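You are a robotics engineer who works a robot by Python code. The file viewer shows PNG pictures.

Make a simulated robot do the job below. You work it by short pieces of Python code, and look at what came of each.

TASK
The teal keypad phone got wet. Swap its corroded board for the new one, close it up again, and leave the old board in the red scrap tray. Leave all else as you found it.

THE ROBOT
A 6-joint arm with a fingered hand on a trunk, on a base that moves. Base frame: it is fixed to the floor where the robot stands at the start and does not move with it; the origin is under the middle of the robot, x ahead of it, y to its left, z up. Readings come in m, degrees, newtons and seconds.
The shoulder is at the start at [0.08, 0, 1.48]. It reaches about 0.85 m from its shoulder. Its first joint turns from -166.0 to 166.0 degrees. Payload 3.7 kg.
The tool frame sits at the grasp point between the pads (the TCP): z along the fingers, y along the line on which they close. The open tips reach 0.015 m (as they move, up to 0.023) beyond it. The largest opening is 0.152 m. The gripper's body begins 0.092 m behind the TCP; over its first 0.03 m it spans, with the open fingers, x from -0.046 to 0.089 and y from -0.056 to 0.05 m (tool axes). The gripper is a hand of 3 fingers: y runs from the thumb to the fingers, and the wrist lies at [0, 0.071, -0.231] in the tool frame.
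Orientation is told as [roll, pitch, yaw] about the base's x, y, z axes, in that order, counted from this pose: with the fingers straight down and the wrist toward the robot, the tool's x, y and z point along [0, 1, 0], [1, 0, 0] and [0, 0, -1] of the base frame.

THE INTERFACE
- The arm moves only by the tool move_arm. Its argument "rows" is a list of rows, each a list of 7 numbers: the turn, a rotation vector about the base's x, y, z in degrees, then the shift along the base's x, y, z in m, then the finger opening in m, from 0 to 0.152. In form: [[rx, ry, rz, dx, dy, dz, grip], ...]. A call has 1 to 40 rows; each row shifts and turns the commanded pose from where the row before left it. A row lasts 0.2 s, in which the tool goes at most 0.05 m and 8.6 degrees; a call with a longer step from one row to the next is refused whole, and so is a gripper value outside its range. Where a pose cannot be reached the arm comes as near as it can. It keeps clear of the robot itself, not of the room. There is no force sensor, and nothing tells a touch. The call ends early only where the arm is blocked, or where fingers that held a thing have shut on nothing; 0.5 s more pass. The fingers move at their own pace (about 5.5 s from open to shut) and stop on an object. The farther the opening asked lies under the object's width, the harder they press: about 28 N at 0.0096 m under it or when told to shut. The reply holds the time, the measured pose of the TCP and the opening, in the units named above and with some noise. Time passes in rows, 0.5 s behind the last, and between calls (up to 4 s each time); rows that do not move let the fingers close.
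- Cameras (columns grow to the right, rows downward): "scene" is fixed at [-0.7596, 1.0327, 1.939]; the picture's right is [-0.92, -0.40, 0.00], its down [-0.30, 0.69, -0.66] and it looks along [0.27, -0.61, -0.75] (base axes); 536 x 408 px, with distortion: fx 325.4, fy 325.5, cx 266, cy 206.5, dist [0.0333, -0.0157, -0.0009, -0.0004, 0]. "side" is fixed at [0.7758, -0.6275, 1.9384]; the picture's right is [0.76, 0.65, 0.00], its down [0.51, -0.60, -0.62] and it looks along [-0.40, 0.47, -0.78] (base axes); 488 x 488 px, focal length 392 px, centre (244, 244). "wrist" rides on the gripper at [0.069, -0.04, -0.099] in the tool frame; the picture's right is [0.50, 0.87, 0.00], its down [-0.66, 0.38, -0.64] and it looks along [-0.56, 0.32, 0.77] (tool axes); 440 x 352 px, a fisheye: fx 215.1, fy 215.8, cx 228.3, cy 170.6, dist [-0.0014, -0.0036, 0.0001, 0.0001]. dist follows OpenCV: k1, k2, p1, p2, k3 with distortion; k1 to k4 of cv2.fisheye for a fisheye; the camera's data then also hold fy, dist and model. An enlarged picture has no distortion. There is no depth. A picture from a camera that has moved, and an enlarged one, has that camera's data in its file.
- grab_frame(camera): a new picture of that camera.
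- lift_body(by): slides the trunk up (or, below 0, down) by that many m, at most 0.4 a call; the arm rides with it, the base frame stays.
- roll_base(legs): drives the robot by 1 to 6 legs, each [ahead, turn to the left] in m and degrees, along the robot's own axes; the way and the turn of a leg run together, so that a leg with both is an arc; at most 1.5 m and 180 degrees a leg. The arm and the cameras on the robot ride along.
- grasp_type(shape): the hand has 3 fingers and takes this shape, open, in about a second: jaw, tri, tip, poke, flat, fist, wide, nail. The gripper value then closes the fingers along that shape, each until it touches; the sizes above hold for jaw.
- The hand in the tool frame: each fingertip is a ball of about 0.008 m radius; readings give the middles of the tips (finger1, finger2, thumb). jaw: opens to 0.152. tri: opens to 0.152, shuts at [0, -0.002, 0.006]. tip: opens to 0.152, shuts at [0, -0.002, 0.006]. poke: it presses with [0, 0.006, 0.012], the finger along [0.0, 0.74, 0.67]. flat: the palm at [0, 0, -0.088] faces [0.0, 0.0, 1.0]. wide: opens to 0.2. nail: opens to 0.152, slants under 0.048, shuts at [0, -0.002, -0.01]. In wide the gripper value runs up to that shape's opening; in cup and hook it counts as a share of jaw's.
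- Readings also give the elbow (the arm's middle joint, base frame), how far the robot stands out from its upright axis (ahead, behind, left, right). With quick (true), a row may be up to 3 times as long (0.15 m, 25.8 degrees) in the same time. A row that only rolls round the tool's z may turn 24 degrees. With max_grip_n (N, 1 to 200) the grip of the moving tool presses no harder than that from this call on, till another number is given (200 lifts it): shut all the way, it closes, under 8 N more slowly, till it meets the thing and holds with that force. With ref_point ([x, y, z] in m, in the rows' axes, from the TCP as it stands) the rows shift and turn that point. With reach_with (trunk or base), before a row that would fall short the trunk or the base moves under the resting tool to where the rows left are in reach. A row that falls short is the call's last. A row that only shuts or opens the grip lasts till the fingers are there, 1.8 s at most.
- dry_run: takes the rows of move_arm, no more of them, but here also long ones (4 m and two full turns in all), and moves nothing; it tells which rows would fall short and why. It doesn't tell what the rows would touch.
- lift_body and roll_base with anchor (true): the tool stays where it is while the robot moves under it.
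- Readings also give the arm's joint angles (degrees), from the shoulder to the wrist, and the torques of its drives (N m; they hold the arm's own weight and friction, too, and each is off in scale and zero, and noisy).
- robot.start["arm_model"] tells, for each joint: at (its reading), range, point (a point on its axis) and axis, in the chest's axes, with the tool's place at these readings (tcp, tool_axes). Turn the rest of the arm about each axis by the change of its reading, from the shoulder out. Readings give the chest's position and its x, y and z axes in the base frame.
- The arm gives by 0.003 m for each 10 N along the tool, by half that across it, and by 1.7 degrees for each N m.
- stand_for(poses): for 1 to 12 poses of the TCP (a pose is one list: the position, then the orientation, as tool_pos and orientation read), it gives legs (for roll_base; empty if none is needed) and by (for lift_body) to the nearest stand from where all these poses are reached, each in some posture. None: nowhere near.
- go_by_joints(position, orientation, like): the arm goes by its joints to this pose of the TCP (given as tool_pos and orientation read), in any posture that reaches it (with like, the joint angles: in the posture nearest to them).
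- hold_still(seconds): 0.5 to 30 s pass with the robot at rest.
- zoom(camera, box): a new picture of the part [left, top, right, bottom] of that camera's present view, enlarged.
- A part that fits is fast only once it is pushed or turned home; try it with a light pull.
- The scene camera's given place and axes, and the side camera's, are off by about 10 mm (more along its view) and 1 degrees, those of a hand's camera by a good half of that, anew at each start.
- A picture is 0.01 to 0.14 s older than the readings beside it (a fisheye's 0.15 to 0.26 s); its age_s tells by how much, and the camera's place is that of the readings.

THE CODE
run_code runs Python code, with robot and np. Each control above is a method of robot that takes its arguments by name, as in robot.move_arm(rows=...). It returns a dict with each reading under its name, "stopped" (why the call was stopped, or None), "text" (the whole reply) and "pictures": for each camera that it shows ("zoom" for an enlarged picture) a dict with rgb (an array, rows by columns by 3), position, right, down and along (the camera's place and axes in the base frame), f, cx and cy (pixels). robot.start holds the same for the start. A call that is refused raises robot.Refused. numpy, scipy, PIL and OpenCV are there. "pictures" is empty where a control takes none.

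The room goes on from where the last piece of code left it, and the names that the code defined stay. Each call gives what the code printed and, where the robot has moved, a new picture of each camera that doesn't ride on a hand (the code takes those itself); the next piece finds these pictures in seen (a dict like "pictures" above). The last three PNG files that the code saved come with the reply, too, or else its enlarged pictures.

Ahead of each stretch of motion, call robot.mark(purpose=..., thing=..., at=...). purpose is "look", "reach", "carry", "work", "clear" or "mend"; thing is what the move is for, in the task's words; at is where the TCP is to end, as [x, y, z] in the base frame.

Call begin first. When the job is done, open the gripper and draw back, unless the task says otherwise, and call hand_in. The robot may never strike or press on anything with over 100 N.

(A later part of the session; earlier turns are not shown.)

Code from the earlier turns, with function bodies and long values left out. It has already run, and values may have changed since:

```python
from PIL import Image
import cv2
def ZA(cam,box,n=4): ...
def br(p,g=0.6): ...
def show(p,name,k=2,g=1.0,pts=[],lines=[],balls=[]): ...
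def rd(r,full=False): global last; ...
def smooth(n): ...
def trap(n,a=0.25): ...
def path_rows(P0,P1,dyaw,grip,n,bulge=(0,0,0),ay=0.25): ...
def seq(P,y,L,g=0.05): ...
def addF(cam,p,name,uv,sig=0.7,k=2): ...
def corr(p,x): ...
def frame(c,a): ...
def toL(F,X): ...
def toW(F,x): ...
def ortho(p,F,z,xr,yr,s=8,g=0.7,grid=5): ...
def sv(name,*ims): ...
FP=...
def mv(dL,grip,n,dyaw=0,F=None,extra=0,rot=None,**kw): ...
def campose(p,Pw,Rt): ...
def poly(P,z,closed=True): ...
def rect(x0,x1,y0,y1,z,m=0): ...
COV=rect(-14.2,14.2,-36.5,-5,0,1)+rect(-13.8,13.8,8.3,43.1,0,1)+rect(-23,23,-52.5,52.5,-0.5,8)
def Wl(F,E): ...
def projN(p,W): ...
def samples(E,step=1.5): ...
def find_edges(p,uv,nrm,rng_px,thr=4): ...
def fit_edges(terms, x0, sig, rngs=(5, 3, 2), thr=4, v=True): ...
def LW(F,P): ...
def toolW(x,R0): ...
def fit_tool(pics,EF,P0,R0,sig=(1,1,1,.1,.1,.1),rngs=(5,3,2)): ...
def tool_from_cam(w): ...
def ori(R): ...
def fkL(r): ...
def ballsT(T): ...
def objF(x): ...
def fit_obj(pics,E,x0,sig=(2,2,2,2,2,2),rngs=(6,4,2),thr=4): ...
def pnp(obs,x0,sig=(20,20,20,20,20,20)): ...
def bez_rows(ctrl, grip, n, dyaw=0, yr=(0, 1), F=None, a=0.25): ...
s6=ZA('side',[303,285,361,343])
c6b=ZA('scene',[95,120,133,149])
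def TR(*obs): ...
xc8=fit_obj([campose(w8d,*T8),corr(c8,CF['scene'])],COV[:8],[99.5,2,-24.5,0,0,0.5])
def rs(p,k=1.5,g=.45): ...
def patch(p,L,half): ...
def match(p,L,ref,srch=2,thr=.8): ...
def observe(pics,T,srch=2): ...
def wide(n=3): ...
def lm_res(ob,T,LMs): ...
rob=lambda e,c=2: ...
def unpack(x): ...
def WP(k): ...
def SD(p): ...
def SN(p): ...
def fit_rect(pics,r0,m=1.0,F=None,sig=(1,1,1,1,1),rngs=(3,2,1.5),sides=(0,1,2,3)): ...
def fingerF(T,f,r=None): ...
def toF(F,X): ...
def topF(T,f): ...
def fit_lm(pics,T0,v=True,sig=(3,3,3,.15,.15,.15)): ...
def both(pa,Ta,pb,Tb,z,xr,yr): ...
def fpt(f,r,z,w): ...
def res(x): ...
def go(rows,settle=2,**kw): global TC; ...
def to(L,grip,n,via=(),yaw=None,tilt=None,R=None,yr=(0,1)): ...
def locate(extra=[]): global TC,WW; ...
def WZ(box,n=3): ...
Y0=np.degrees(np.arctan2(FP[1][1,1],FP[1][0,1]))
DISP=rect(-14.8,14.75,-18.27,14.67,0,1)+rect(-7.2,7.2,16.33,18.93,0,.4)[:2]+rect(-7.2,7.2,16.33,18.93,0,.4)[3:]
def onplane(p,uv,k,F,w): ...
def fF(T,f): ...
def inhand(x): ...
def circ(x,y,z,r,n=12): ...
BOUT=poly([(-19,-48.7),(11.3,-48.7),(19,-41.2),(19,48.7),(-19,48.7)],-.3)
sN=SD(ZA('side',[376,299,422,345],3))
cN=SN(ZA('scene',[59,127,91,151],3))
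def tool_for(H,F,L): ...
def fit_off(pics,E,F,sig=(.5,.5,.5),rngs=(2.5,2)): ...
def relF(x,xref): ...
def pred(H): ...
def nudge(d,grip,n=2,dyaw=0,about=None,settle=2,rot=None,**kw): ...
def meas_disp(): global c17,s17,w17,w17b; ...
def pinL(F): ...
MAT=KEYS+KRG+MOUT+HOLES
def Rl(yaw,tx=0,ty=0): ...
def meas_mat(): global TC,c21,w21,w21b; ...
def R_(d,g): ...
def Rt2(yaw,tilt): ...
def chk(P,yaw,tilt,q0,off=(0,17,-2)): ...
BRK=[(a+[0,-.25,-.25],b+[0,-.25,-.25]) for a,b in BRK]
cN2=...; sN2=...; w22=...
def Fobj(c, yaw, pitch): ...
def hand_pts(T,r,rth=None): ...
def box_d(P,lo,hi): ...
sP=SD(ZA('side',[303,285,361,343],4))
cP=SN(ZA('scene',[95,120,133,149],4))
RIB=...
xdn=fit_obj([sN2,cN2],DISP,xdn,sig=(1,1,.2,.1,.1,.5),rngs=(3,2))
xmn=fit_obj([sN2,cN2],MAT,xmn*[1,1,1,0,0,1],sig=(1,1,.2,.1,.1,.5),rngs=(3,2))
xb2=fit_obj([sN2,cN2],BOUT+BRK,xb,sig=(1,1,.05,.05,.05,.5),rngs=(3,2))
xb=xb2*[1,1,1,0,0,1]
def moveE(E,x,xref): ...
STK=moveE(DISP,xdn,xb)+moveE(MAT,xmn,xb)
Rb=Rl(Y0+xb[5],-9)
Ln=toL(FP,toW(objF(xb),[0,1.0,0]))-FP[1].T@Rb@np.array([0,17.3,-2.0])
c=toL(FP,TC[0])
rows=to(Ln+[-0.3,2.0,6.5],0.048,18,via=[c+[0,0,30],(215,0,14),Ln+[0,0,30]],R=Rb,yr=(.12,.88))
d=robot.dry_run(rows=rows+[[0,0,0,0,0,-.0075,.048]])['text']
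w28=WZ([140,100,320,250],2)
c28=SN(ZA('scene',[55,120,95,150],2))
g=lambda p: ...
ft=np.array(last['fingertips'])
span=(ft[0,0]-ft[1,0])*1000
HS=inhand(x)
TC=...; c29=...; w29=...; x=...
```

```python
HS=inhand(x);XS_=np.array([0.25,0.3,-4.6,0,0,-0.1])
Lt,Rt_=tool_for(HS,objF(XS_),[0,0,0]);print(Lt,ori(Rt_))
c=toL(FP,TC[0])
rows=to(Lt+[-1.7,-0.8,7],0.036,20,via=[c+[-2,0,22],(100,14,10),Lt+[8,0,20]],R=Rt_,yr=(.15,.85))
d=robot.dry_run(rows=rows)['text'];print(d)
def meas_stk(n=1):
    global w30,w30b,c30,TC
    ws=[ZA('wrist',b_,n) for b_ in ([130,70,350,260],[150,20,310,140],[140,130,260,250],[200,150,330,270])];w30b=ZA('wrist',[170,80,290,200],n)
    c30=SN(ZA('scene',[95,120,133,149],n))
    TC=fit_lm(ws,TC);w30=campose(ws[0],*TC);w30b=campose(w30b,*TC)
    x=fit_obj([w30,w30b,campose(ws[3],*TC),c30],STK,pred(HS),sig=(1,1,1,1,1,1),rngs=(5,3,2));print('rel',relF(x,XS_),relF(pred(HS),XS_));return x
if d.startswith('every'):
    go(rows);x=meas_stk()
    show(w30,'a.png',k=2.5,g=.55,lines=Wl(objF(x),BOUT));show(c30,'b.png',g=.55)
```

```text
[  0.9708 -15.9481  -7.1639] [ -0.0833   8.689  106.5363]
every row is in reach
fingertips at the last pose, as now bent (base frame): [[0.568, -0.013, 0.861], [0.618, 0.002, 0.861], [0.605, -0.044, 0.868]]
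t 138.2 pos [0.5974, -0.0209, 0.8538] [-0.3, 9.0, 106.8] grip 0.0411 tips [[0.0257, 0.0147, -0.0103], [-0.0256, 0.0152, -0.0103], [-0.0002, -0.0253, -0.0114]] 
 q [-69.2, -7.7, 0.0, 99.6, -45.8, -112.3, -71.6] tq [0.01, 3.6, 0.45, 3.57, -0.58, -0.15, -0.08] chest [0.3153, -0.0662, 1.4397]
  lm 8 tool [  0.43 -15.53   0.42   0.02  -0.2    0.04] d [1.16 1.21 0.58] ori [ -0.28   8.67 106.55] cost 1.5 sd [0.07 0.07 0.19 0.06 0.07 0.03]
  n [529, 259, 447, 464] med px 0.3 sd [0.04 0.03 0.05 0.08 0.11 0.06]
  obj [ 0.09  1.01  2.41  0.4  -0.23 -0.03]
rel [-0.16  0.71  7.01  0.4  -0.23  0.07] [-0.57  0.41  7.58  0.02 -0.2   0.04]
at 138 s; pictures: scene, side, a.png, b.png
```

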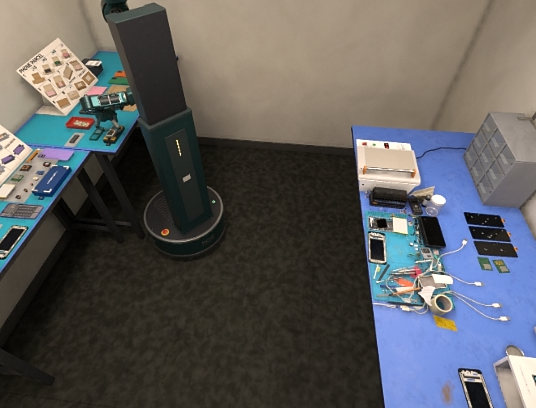

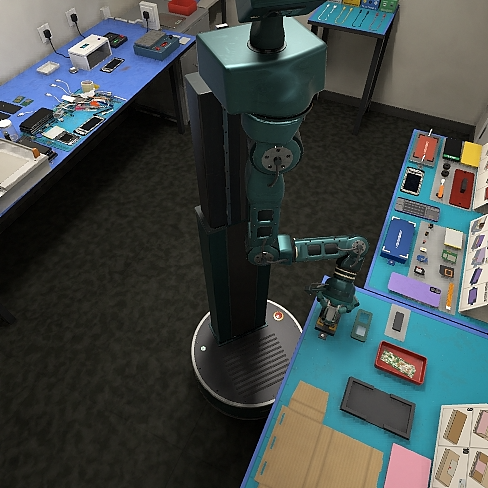

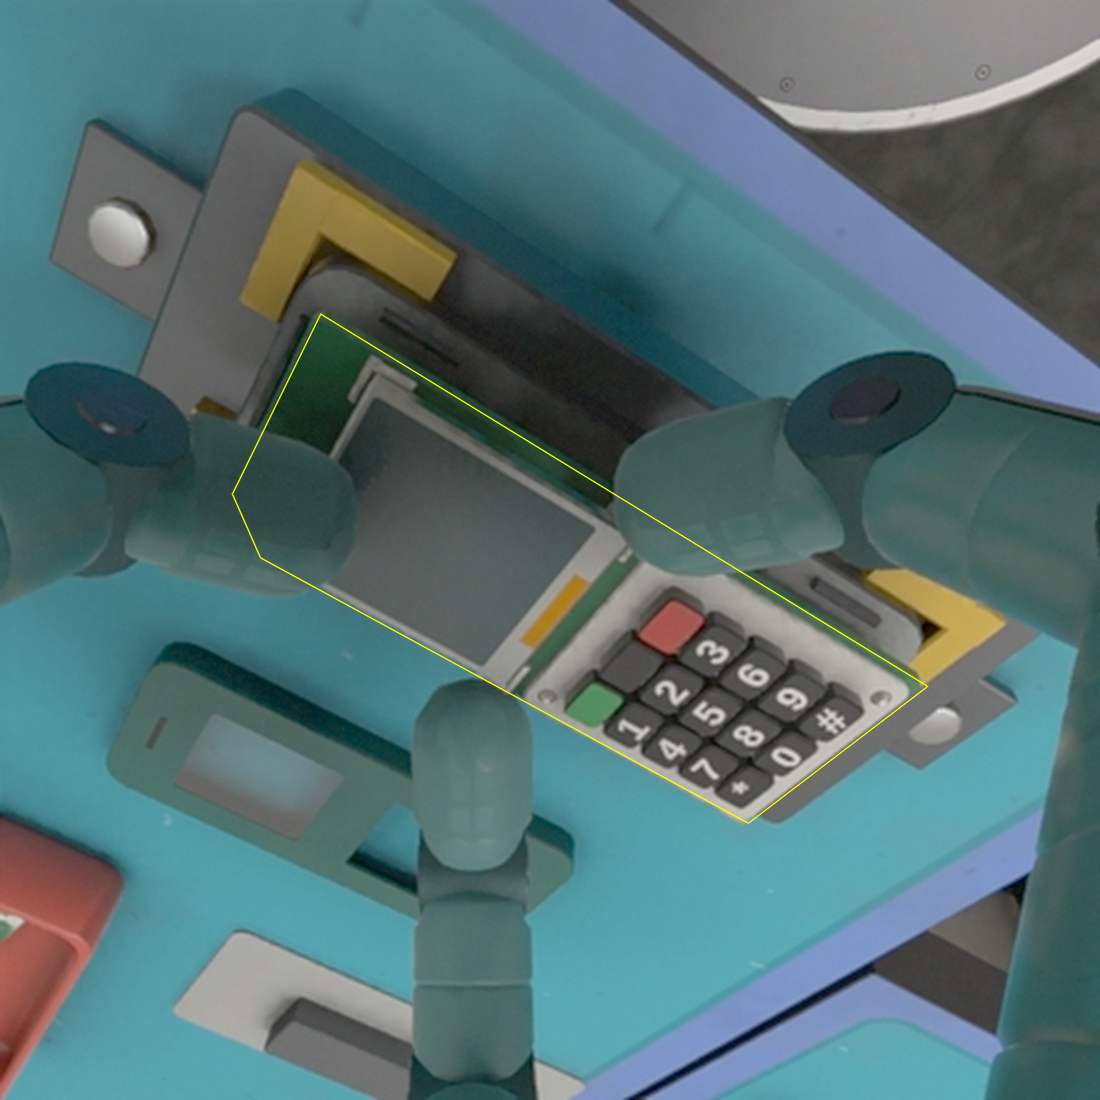

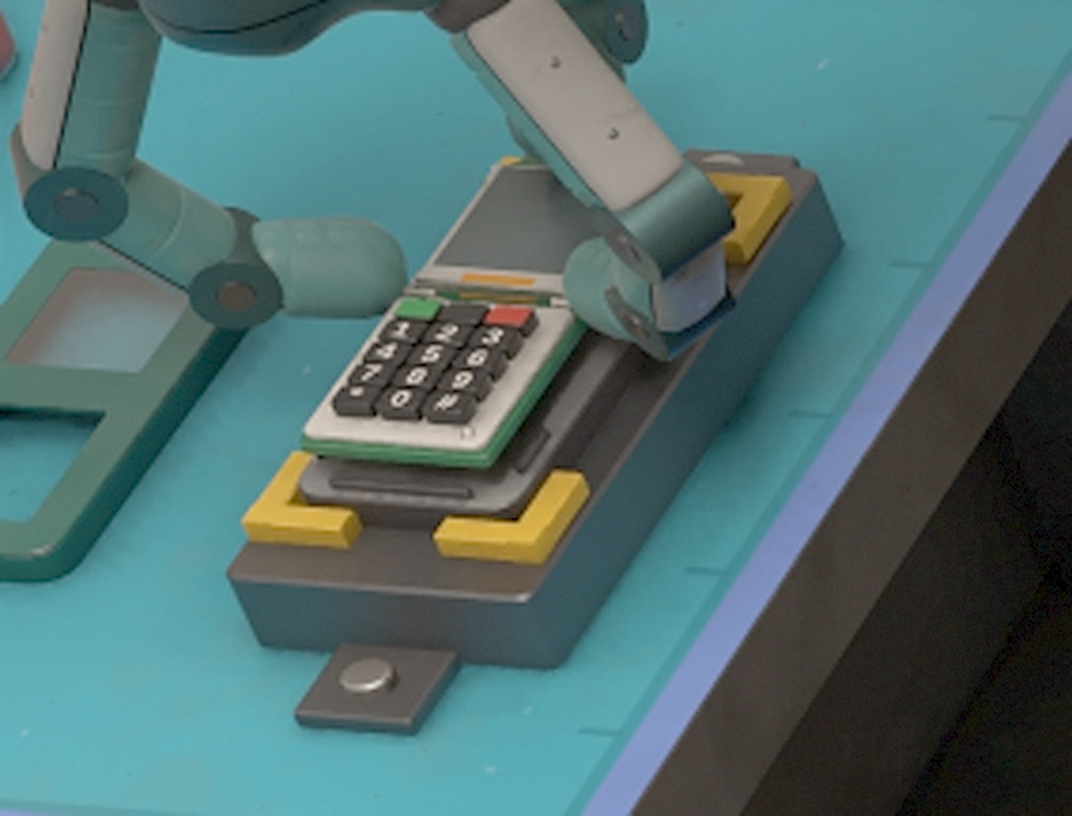

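```python
HS=inhand(x)
nudge([0.2,-0.65,-4.2],0.036,3,rot=[-0.3,0.1,0],about=x[:3]);x=meas_stk(2)
sv('a.png',rs(w30b,1.85,.5),rs(c30,1.85*440/408,.55)[:814])
```

```text
t 139.3 pos [0.5982, -0.0214, 0.8482] [-0.4, 9.0, 106.8] grip 0.0411 tips [[0.0257, 0.0147, -0.0103], [-0.0256, 0.0152, -0.0103], [-0.0002, -0.0253, -0.0114]] 
 q [-69.1, -7.8, 0.0, 98.6, -45.5, -111.4, -70.9] tq [0.45, 2.77, 0.45, 3.44, -0.4, -0.35, -0.23] chest [0.3154, -0.0663, 1.4397]
  lm 8 tool [  0.23 -16.32  -4.32   0.27  -0.1    0.01] d [-0.39 -0.12 -0.63] ori [ -0.28   8.71 106.56] cost 2.4 sd [0.07 0.07 0.18 0.06 0.07 0.03]
  n [531, 256, 449, 380] med px 0.29 sd [0.04 0.03 0.05 0.08 0.11 0.06]
  obj [-0.05  0.26 -2.4   0.4  -0.33 -0.02]
rel [-0.3  -0.04  2.2   0.4  -0.33  0.08] [-0.36 -0.07  2.26  0.37 -0.23  0.08]
at 139 s; pictures: scene, side, a.png
```

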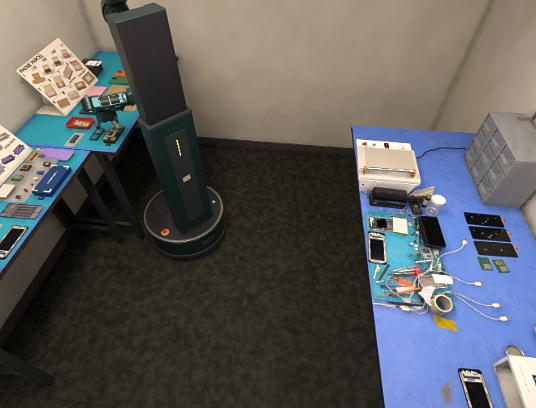

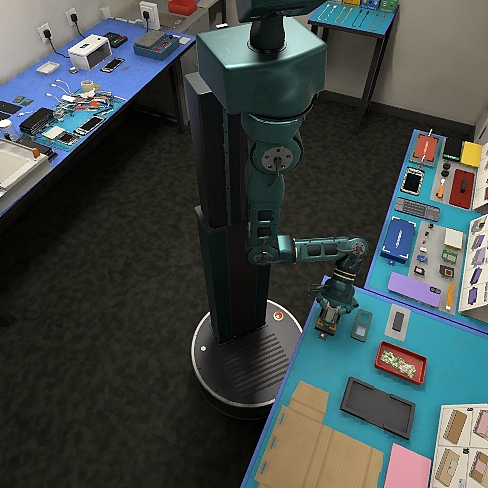

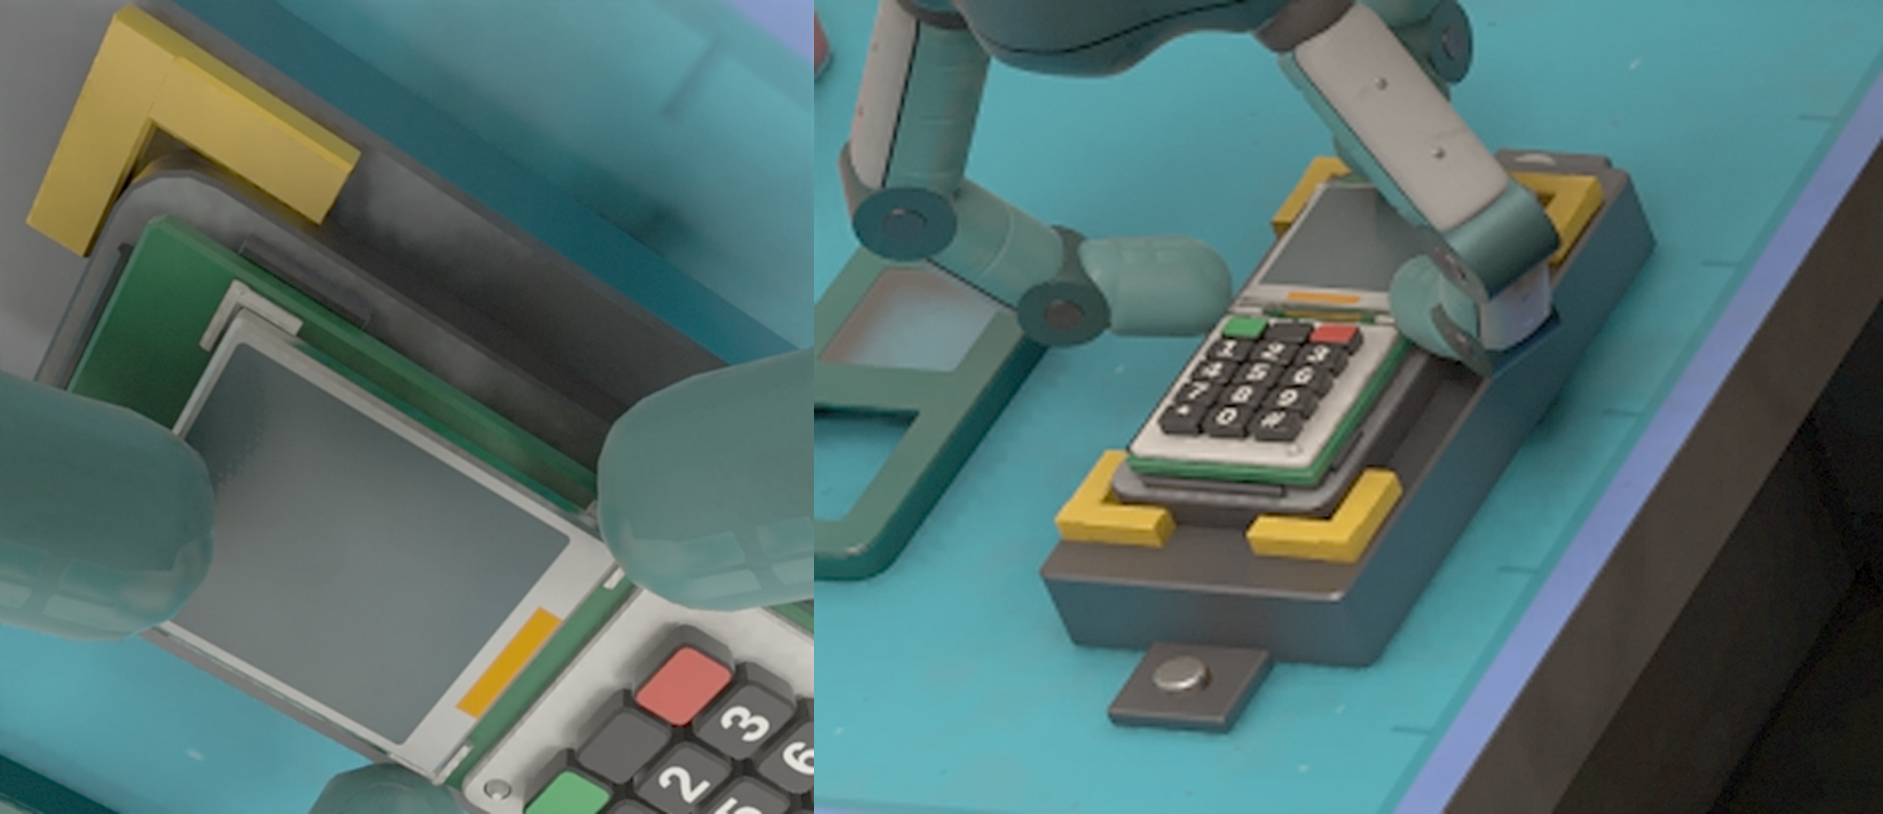

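```python
nudge([0.25,0,-2.1],0.036,3);x=meas_stk(2)
sv('a.png',rs(w30b,1.85,.5),rs(c30,1.85*440/408,.55)[:814])
```

```text
t 140.4 pos [0.5977, -0.0209, 0.8482] [-0.3, 9.0, 106.8] grip 0.0413 tips [[0.0271, 0.0153, -0.0111], [-0.0256, 0.0152, -0.0103], [-0.0002, -0.0253, -0.0114]] 
 q [-69.1, -7.7, 0.0, 98.3, -45.4, -111.3, -70.7] tq [0.34, 2.68, 0.49, 3.41, -0.53, -0.28, -0.15] chest [0.3153, -0.0662, 1.4397]
  lm 7 tool [  0.09 -16.2   -5.69   0.08   0.    -0.03] d [-0.39  0.12  0.73] ori [ -0.28   8.62 106.53] cost 0.4 sd [0.07 0.07 0.18 0.06 0.08 0.03]
  n [529, 251, 450, 453] med px 0.28 sd [0.04 0.03 0.05 0.08 0.1  0.07]
  obj [-0.06  0.31 -3.48  0.83  0.87  0.09]
rel [-0.31  0.01  1.12  0.83  0.87  0.19] [-0.49  0.05  0.91  0.45 -0.23  0.06]
at 140 s; pictures: scene, side, a.png
```

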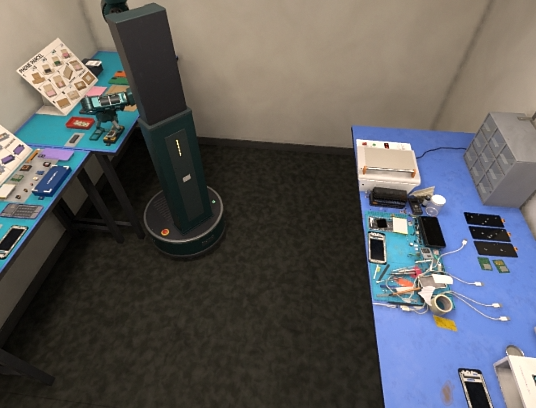

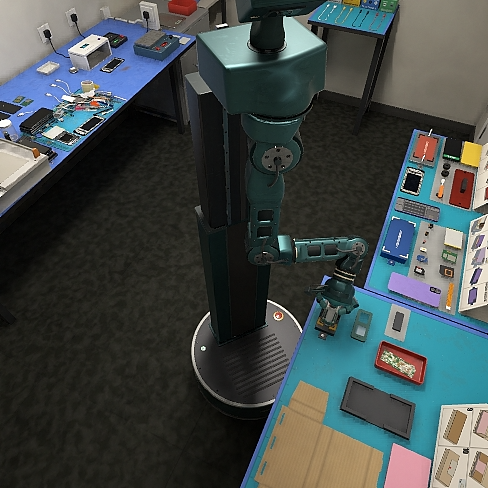

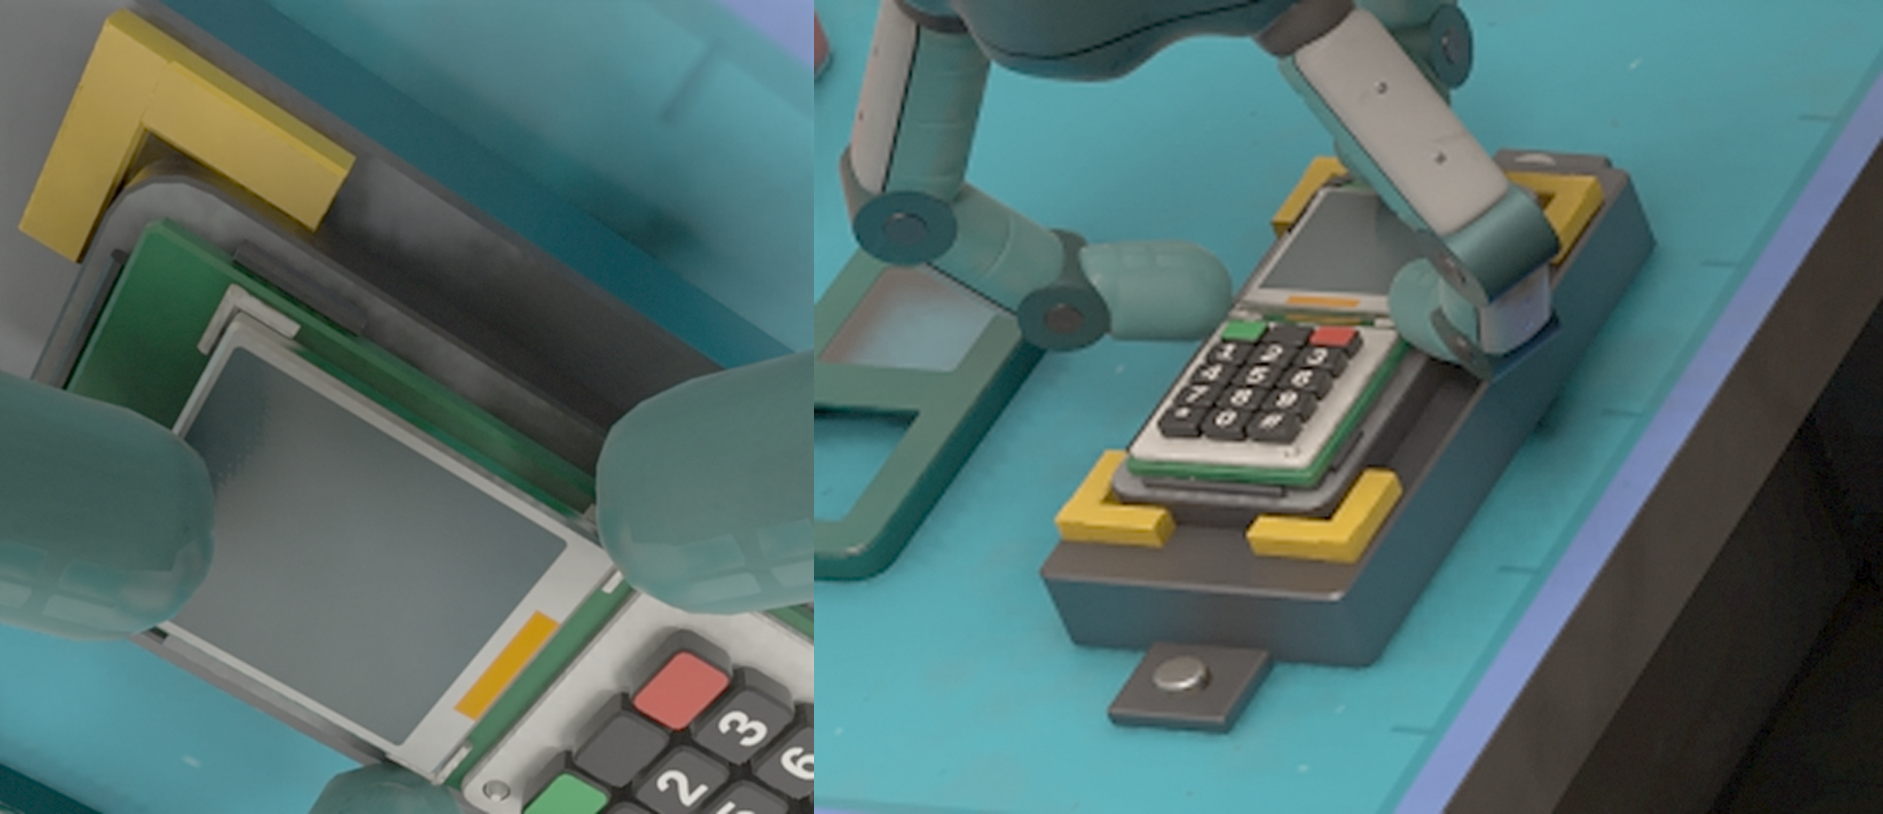

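```python
HS=inhand(x)
nudge([0.6,-0.1,-0.5],0.036,2,dyaw=-0.2,about=x[:3]);x=meas_stk(2)
sv('a.png',rs(w30b,1.85,.5),rs(c30,1.85*440/408,.55)[:814])
```

```text
t 141.3 pos [0.5981, -0.0208, 0.8463] [-0.2, 9.1, 106.3] grip 0.0414 tips [[0.027, 0.0149, -0.0102], [-0.0256, 0.0152, -0.0103], [-0.0002, -0.0253, -0.0114]] 
 q [-69.1, -7.4, 0.0, 97.8, -45.5, -111.4, -70.4] tq [0.41, 3.3, 0.28, 3.87, -0.64, -0.27, -0.07] chest [0.3154, -0.0664, 1.4397]
  lm 9 tool [  0.89 -16.69  -6.6   -0.4   -0.08  -0.25] d [ 0.26 -0.39 -0.41] ori [ -0.36   9.02 106.07] cost 6.4 sd [0.07 0.07 0.18 0.06 0.07 0.03]
  n [531, 250, 448, 465] med px 0.26 sd [0.04 0.03 0.05 0.08 0.1  0.06]
  obj [ 0.63  0.16 -4.4   0.1   0.22 -0.34]
rel [ 0.38 -0.14  0.2   0.1   0.22 -0.24] [ 0.63 -0.47  0.1   0.43  0.79 -0.27]
at 141 s; pictures: scene, side, a.png
```

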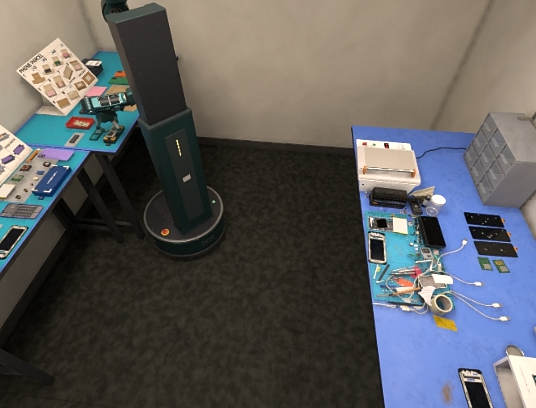

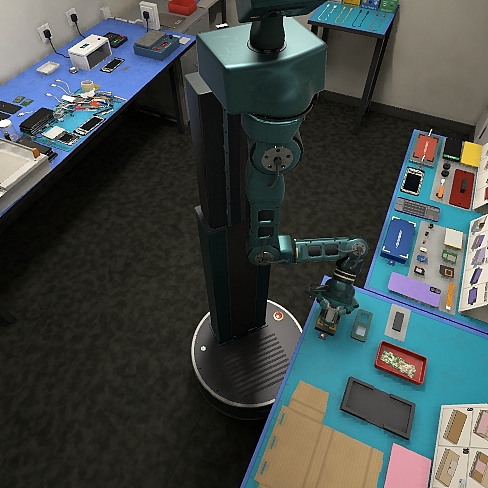

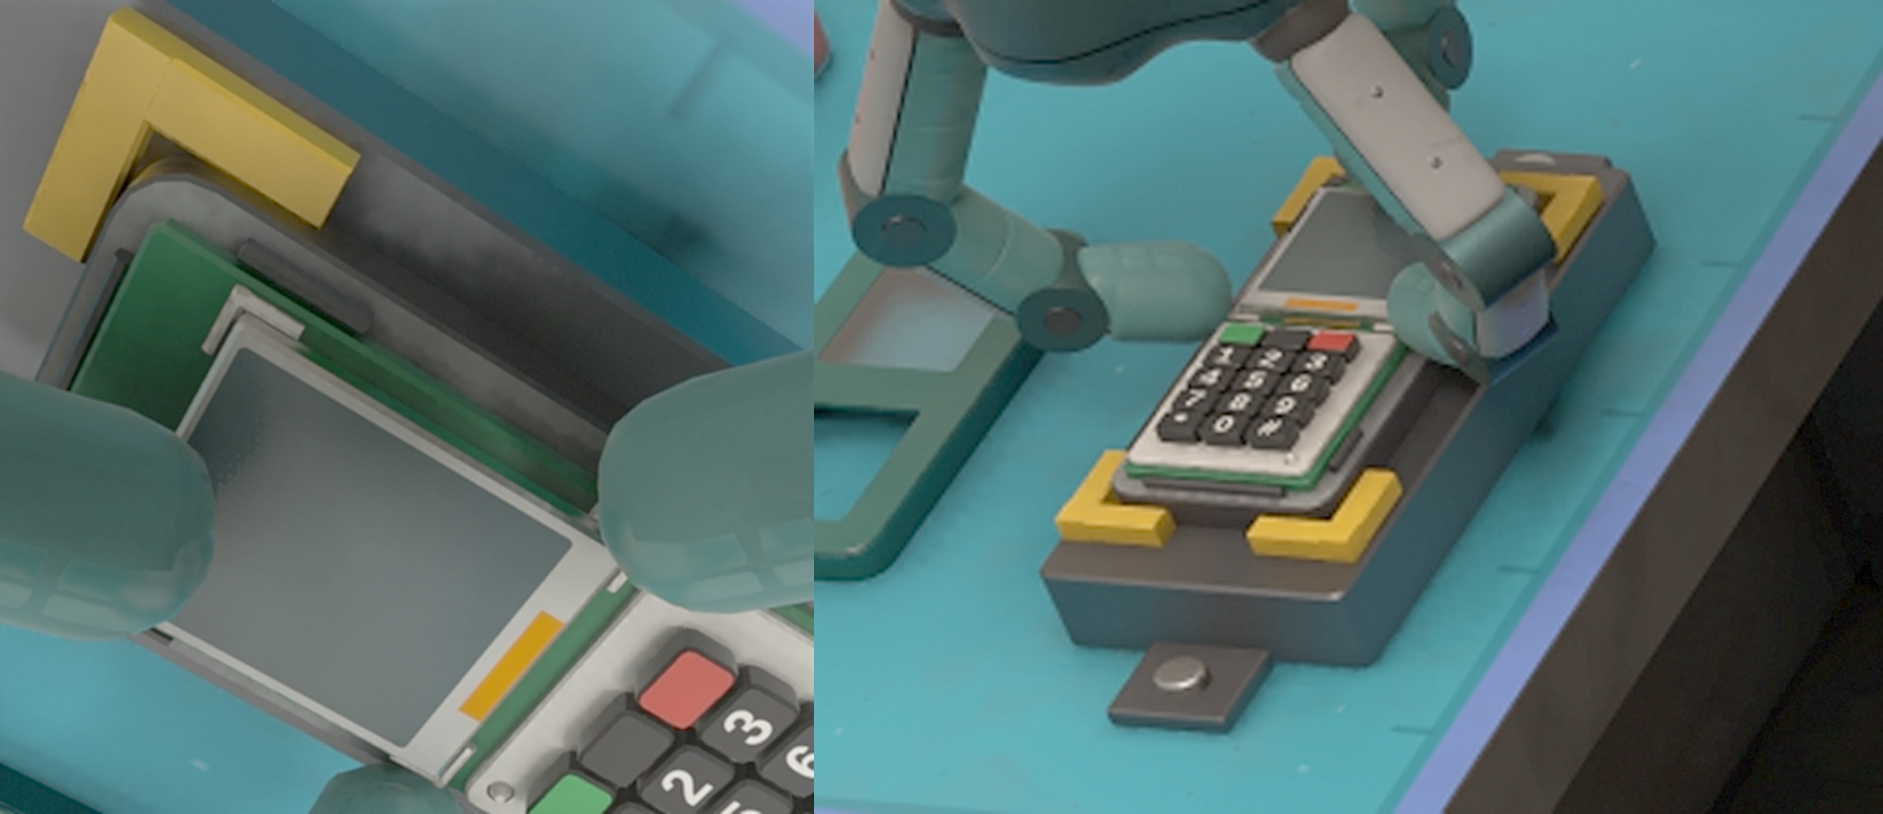

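```python
robot.mark(purpose='clear',thing="new board",at=toW(FP,[99,-19,32]).tolist())
go([R_([0,0,0],.048)],settle=1)
x=meas_stk(2)
xd_=fit_obj([w30,w30b,c30],DISP,[0.3,-19.6,-1.5,0,0,0],sig=(1,1,1,1,1,1),rngs=(4,2));xm_=fit_obj([w30,w30b,c30],MAT,[0.5,25.4,-4.8,0,0,0],sig=(1,1,1,1,1,1),rngs=(4,2))
print('as found:');fit_obj(WP(9)[:3]+[SD(s6),SN(c6b)],DISP,[0.25,-19.2,-1.5,0,0,0],rngs=(3,2));fit_obj(WP(9)[:3]+[SD(s6),SN(c6b)],MAT,[0.25,25.5,-4.7,0,0,0],rngs=(3,2))
sC=SD(ZA('side',[335,300,385,350],3));cC=SN(ZA('scene',[80,120,118,149],3))
xc=fit_obj([sC,cC,w30],COV[:8],xc8,sig=(1,1,1,.1,.1,1),rngs=(3,2))
show(w30,'a.png',k=2,g=.55);show(sC,'b.png',g=.6,lines=Wl(objF(xc),COV))
```

```text
t 142.3 pos [0.5981, -0.0208, 0.8463] [-0.2, 9.1, 106.3] grip 0.0485 tips [[0.0287, 0.0167, -0.0108], [-0.0277, 0.0159, -0.0098], [0.0, -0.0313, -0.0095]] 
 q [-69.1, -7.4, 0.0, 97.7, -45.5, -111.4, -70.4] tq [0.17, 3.36, 0.14, 3.68, -0.56, -0.19, -0.06] chest [0.3152, -0.0662, 1.4397]
  lm 9 tool [  0.86 -16.67  -6.52   0.1    0.06   0.1 ] d [-0.04  0.02  0.08] ori [ -0.3    8.92 106.18] cost 1.5 sd [0.07 0.06 0.18 0.06 0.07 0.03]
  n [553, 278, 448, 479] med px 0.27 sd [0.04 0.02 0.05 0.08 0.1  0.06]
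  obj [ 0.42  0.31 -4.3  -0.01  0.08 -0.31]
rel [ 0.17  0.02  0.3  -0.01  0.08 -0.21] [ 0.56 -0.45  0.21  0.53  0.85 -0.17]
  n [129, 128, 85] med px 0.24 sd [0.09 0.03 0.13 0.37 0.22 0.2 ]
  obj [  0.12 -19.61  -1.42   0.04  -0.07  -0.08]
  n [423, 143, 380] med px 0.44 sd [0.06 0.04 0.05 0.16 0.18 0.15]
  obj [ 0.62 25.43 -4.84 -0.34 -0.12 -0.19]
as found:
  n [105, 68, 65, 108, 121] med px 0.23 sd [0.05 0.04 0.07 0.21 0.22 0.17]
  obj [  0.29 -19.18  -1.54   0.07  -0.3   -0.14]
  n [352, 0, 278, 418, 381] med px 0.41 sd [0.04 0.04 0.04 0.12 0.16 0.13]
  obj [ 0.36 25.68 -4.76  0.02 -0.23 -0.08]
  n [221, 199, 176] med px 0.29 sd [0.06 0.06 0.06 0.08 0.09 0.11]
  obj [ 99.43   2.57 -24.91  -0.05  -0.5    0.56]
at 142 s; pictures: scene, side, a.png, b.png
```

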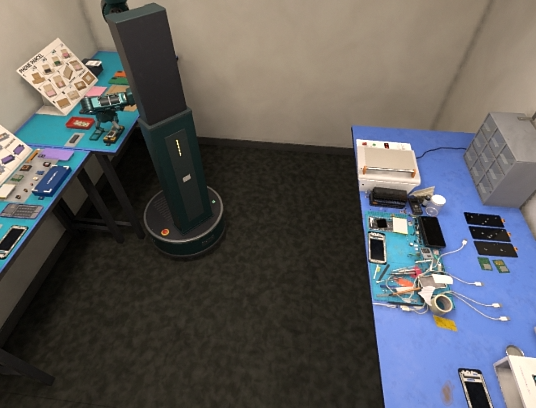

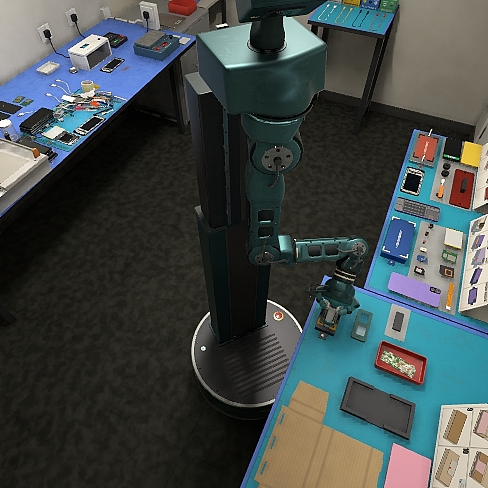

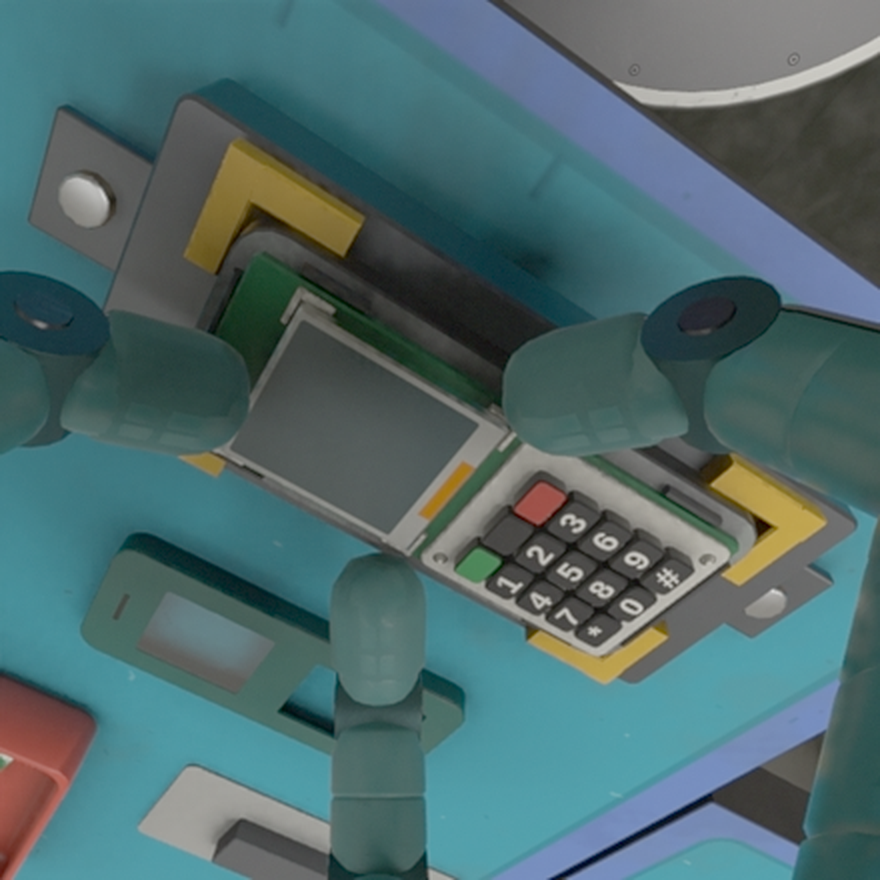

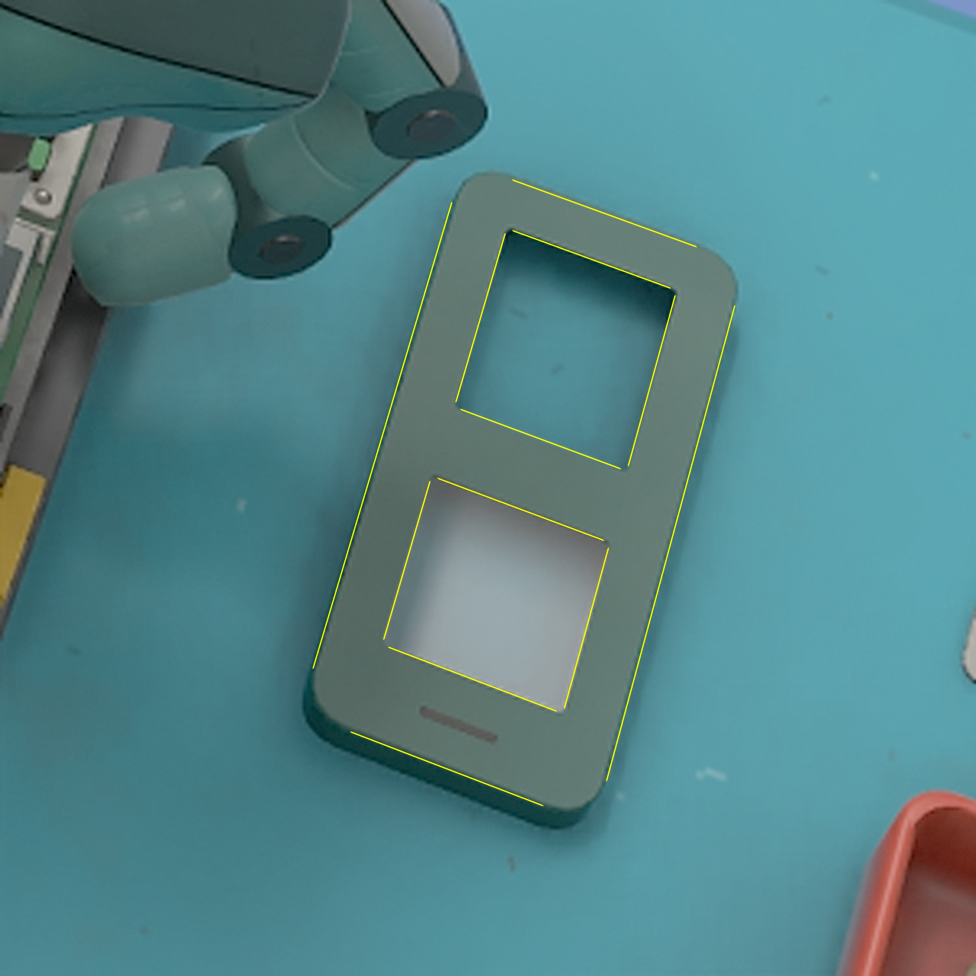

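```python
import inspect
a=SD(ZA('side',[270,240,410,380],2));b=SN(ZA('scene',[60,90,160,165],2))
show(a,'a.png',1.5,1.0,lines=Wl(objF(xc),COV));show(b,'b.png',1.5,1.0,lines=Wl(objF(xc),COV))
w=robot.grab_frame(camera='wrist')['pictures']['wrist'];Image.fromarray(w['rgb']).resize((880,704),Image.LANCZOS).save('c.png')
print(last['text'])
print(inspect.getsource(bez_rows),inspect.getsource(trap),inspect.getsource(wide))
```

```text
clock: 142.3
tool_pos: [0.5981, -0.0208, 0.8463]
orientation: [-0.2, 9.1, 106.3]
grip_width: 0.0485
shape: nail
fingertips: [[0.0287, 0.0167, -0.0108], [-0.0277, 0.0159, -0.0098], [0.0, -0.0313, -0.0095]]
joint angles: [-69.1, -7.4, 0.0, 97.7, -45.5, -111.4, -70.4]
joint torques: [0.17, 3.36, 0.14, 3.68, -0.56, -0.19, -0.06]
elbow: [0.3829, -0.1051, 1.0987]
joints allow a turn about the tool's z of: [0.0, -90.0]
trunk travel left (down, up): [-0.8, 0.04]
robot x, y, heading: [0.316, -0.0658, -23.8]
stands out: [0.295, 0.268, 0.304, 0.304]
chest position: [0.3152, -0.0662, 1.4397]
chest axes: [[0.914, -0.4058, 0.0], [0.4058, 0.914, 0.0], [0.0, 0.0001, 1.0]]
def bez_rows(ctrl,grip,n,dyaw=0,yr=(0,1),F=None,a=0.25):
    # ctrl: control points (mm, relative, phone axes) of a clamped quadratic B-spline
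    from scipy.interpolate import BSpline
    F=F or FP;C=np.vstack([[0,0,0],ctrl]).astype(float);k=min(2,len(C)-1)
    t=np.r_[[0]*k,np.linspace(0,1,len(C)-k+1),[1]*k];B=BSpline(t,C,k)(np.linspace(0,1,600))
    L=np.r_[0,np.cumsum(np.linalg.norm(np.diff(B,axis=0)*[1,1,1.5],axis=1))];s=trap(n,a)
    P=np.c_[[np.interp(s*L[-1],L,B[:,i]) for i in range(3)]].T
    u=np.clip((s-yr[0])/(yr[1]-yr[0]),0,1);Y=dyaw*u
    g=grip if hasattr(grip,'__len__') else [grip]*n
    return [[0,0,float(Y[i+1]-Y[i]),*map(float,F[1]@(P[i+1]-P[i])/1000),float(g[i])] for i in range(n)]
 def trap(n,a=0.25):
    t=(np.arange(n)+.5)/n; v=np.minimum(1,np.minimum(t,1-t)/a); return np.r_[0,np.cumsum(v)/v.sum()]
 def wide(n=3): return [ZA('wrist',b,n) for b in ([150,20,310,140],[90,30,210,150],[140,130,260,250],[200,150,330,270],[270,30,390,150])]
at 142 s; pictures: a.png, b.png, c.png
```

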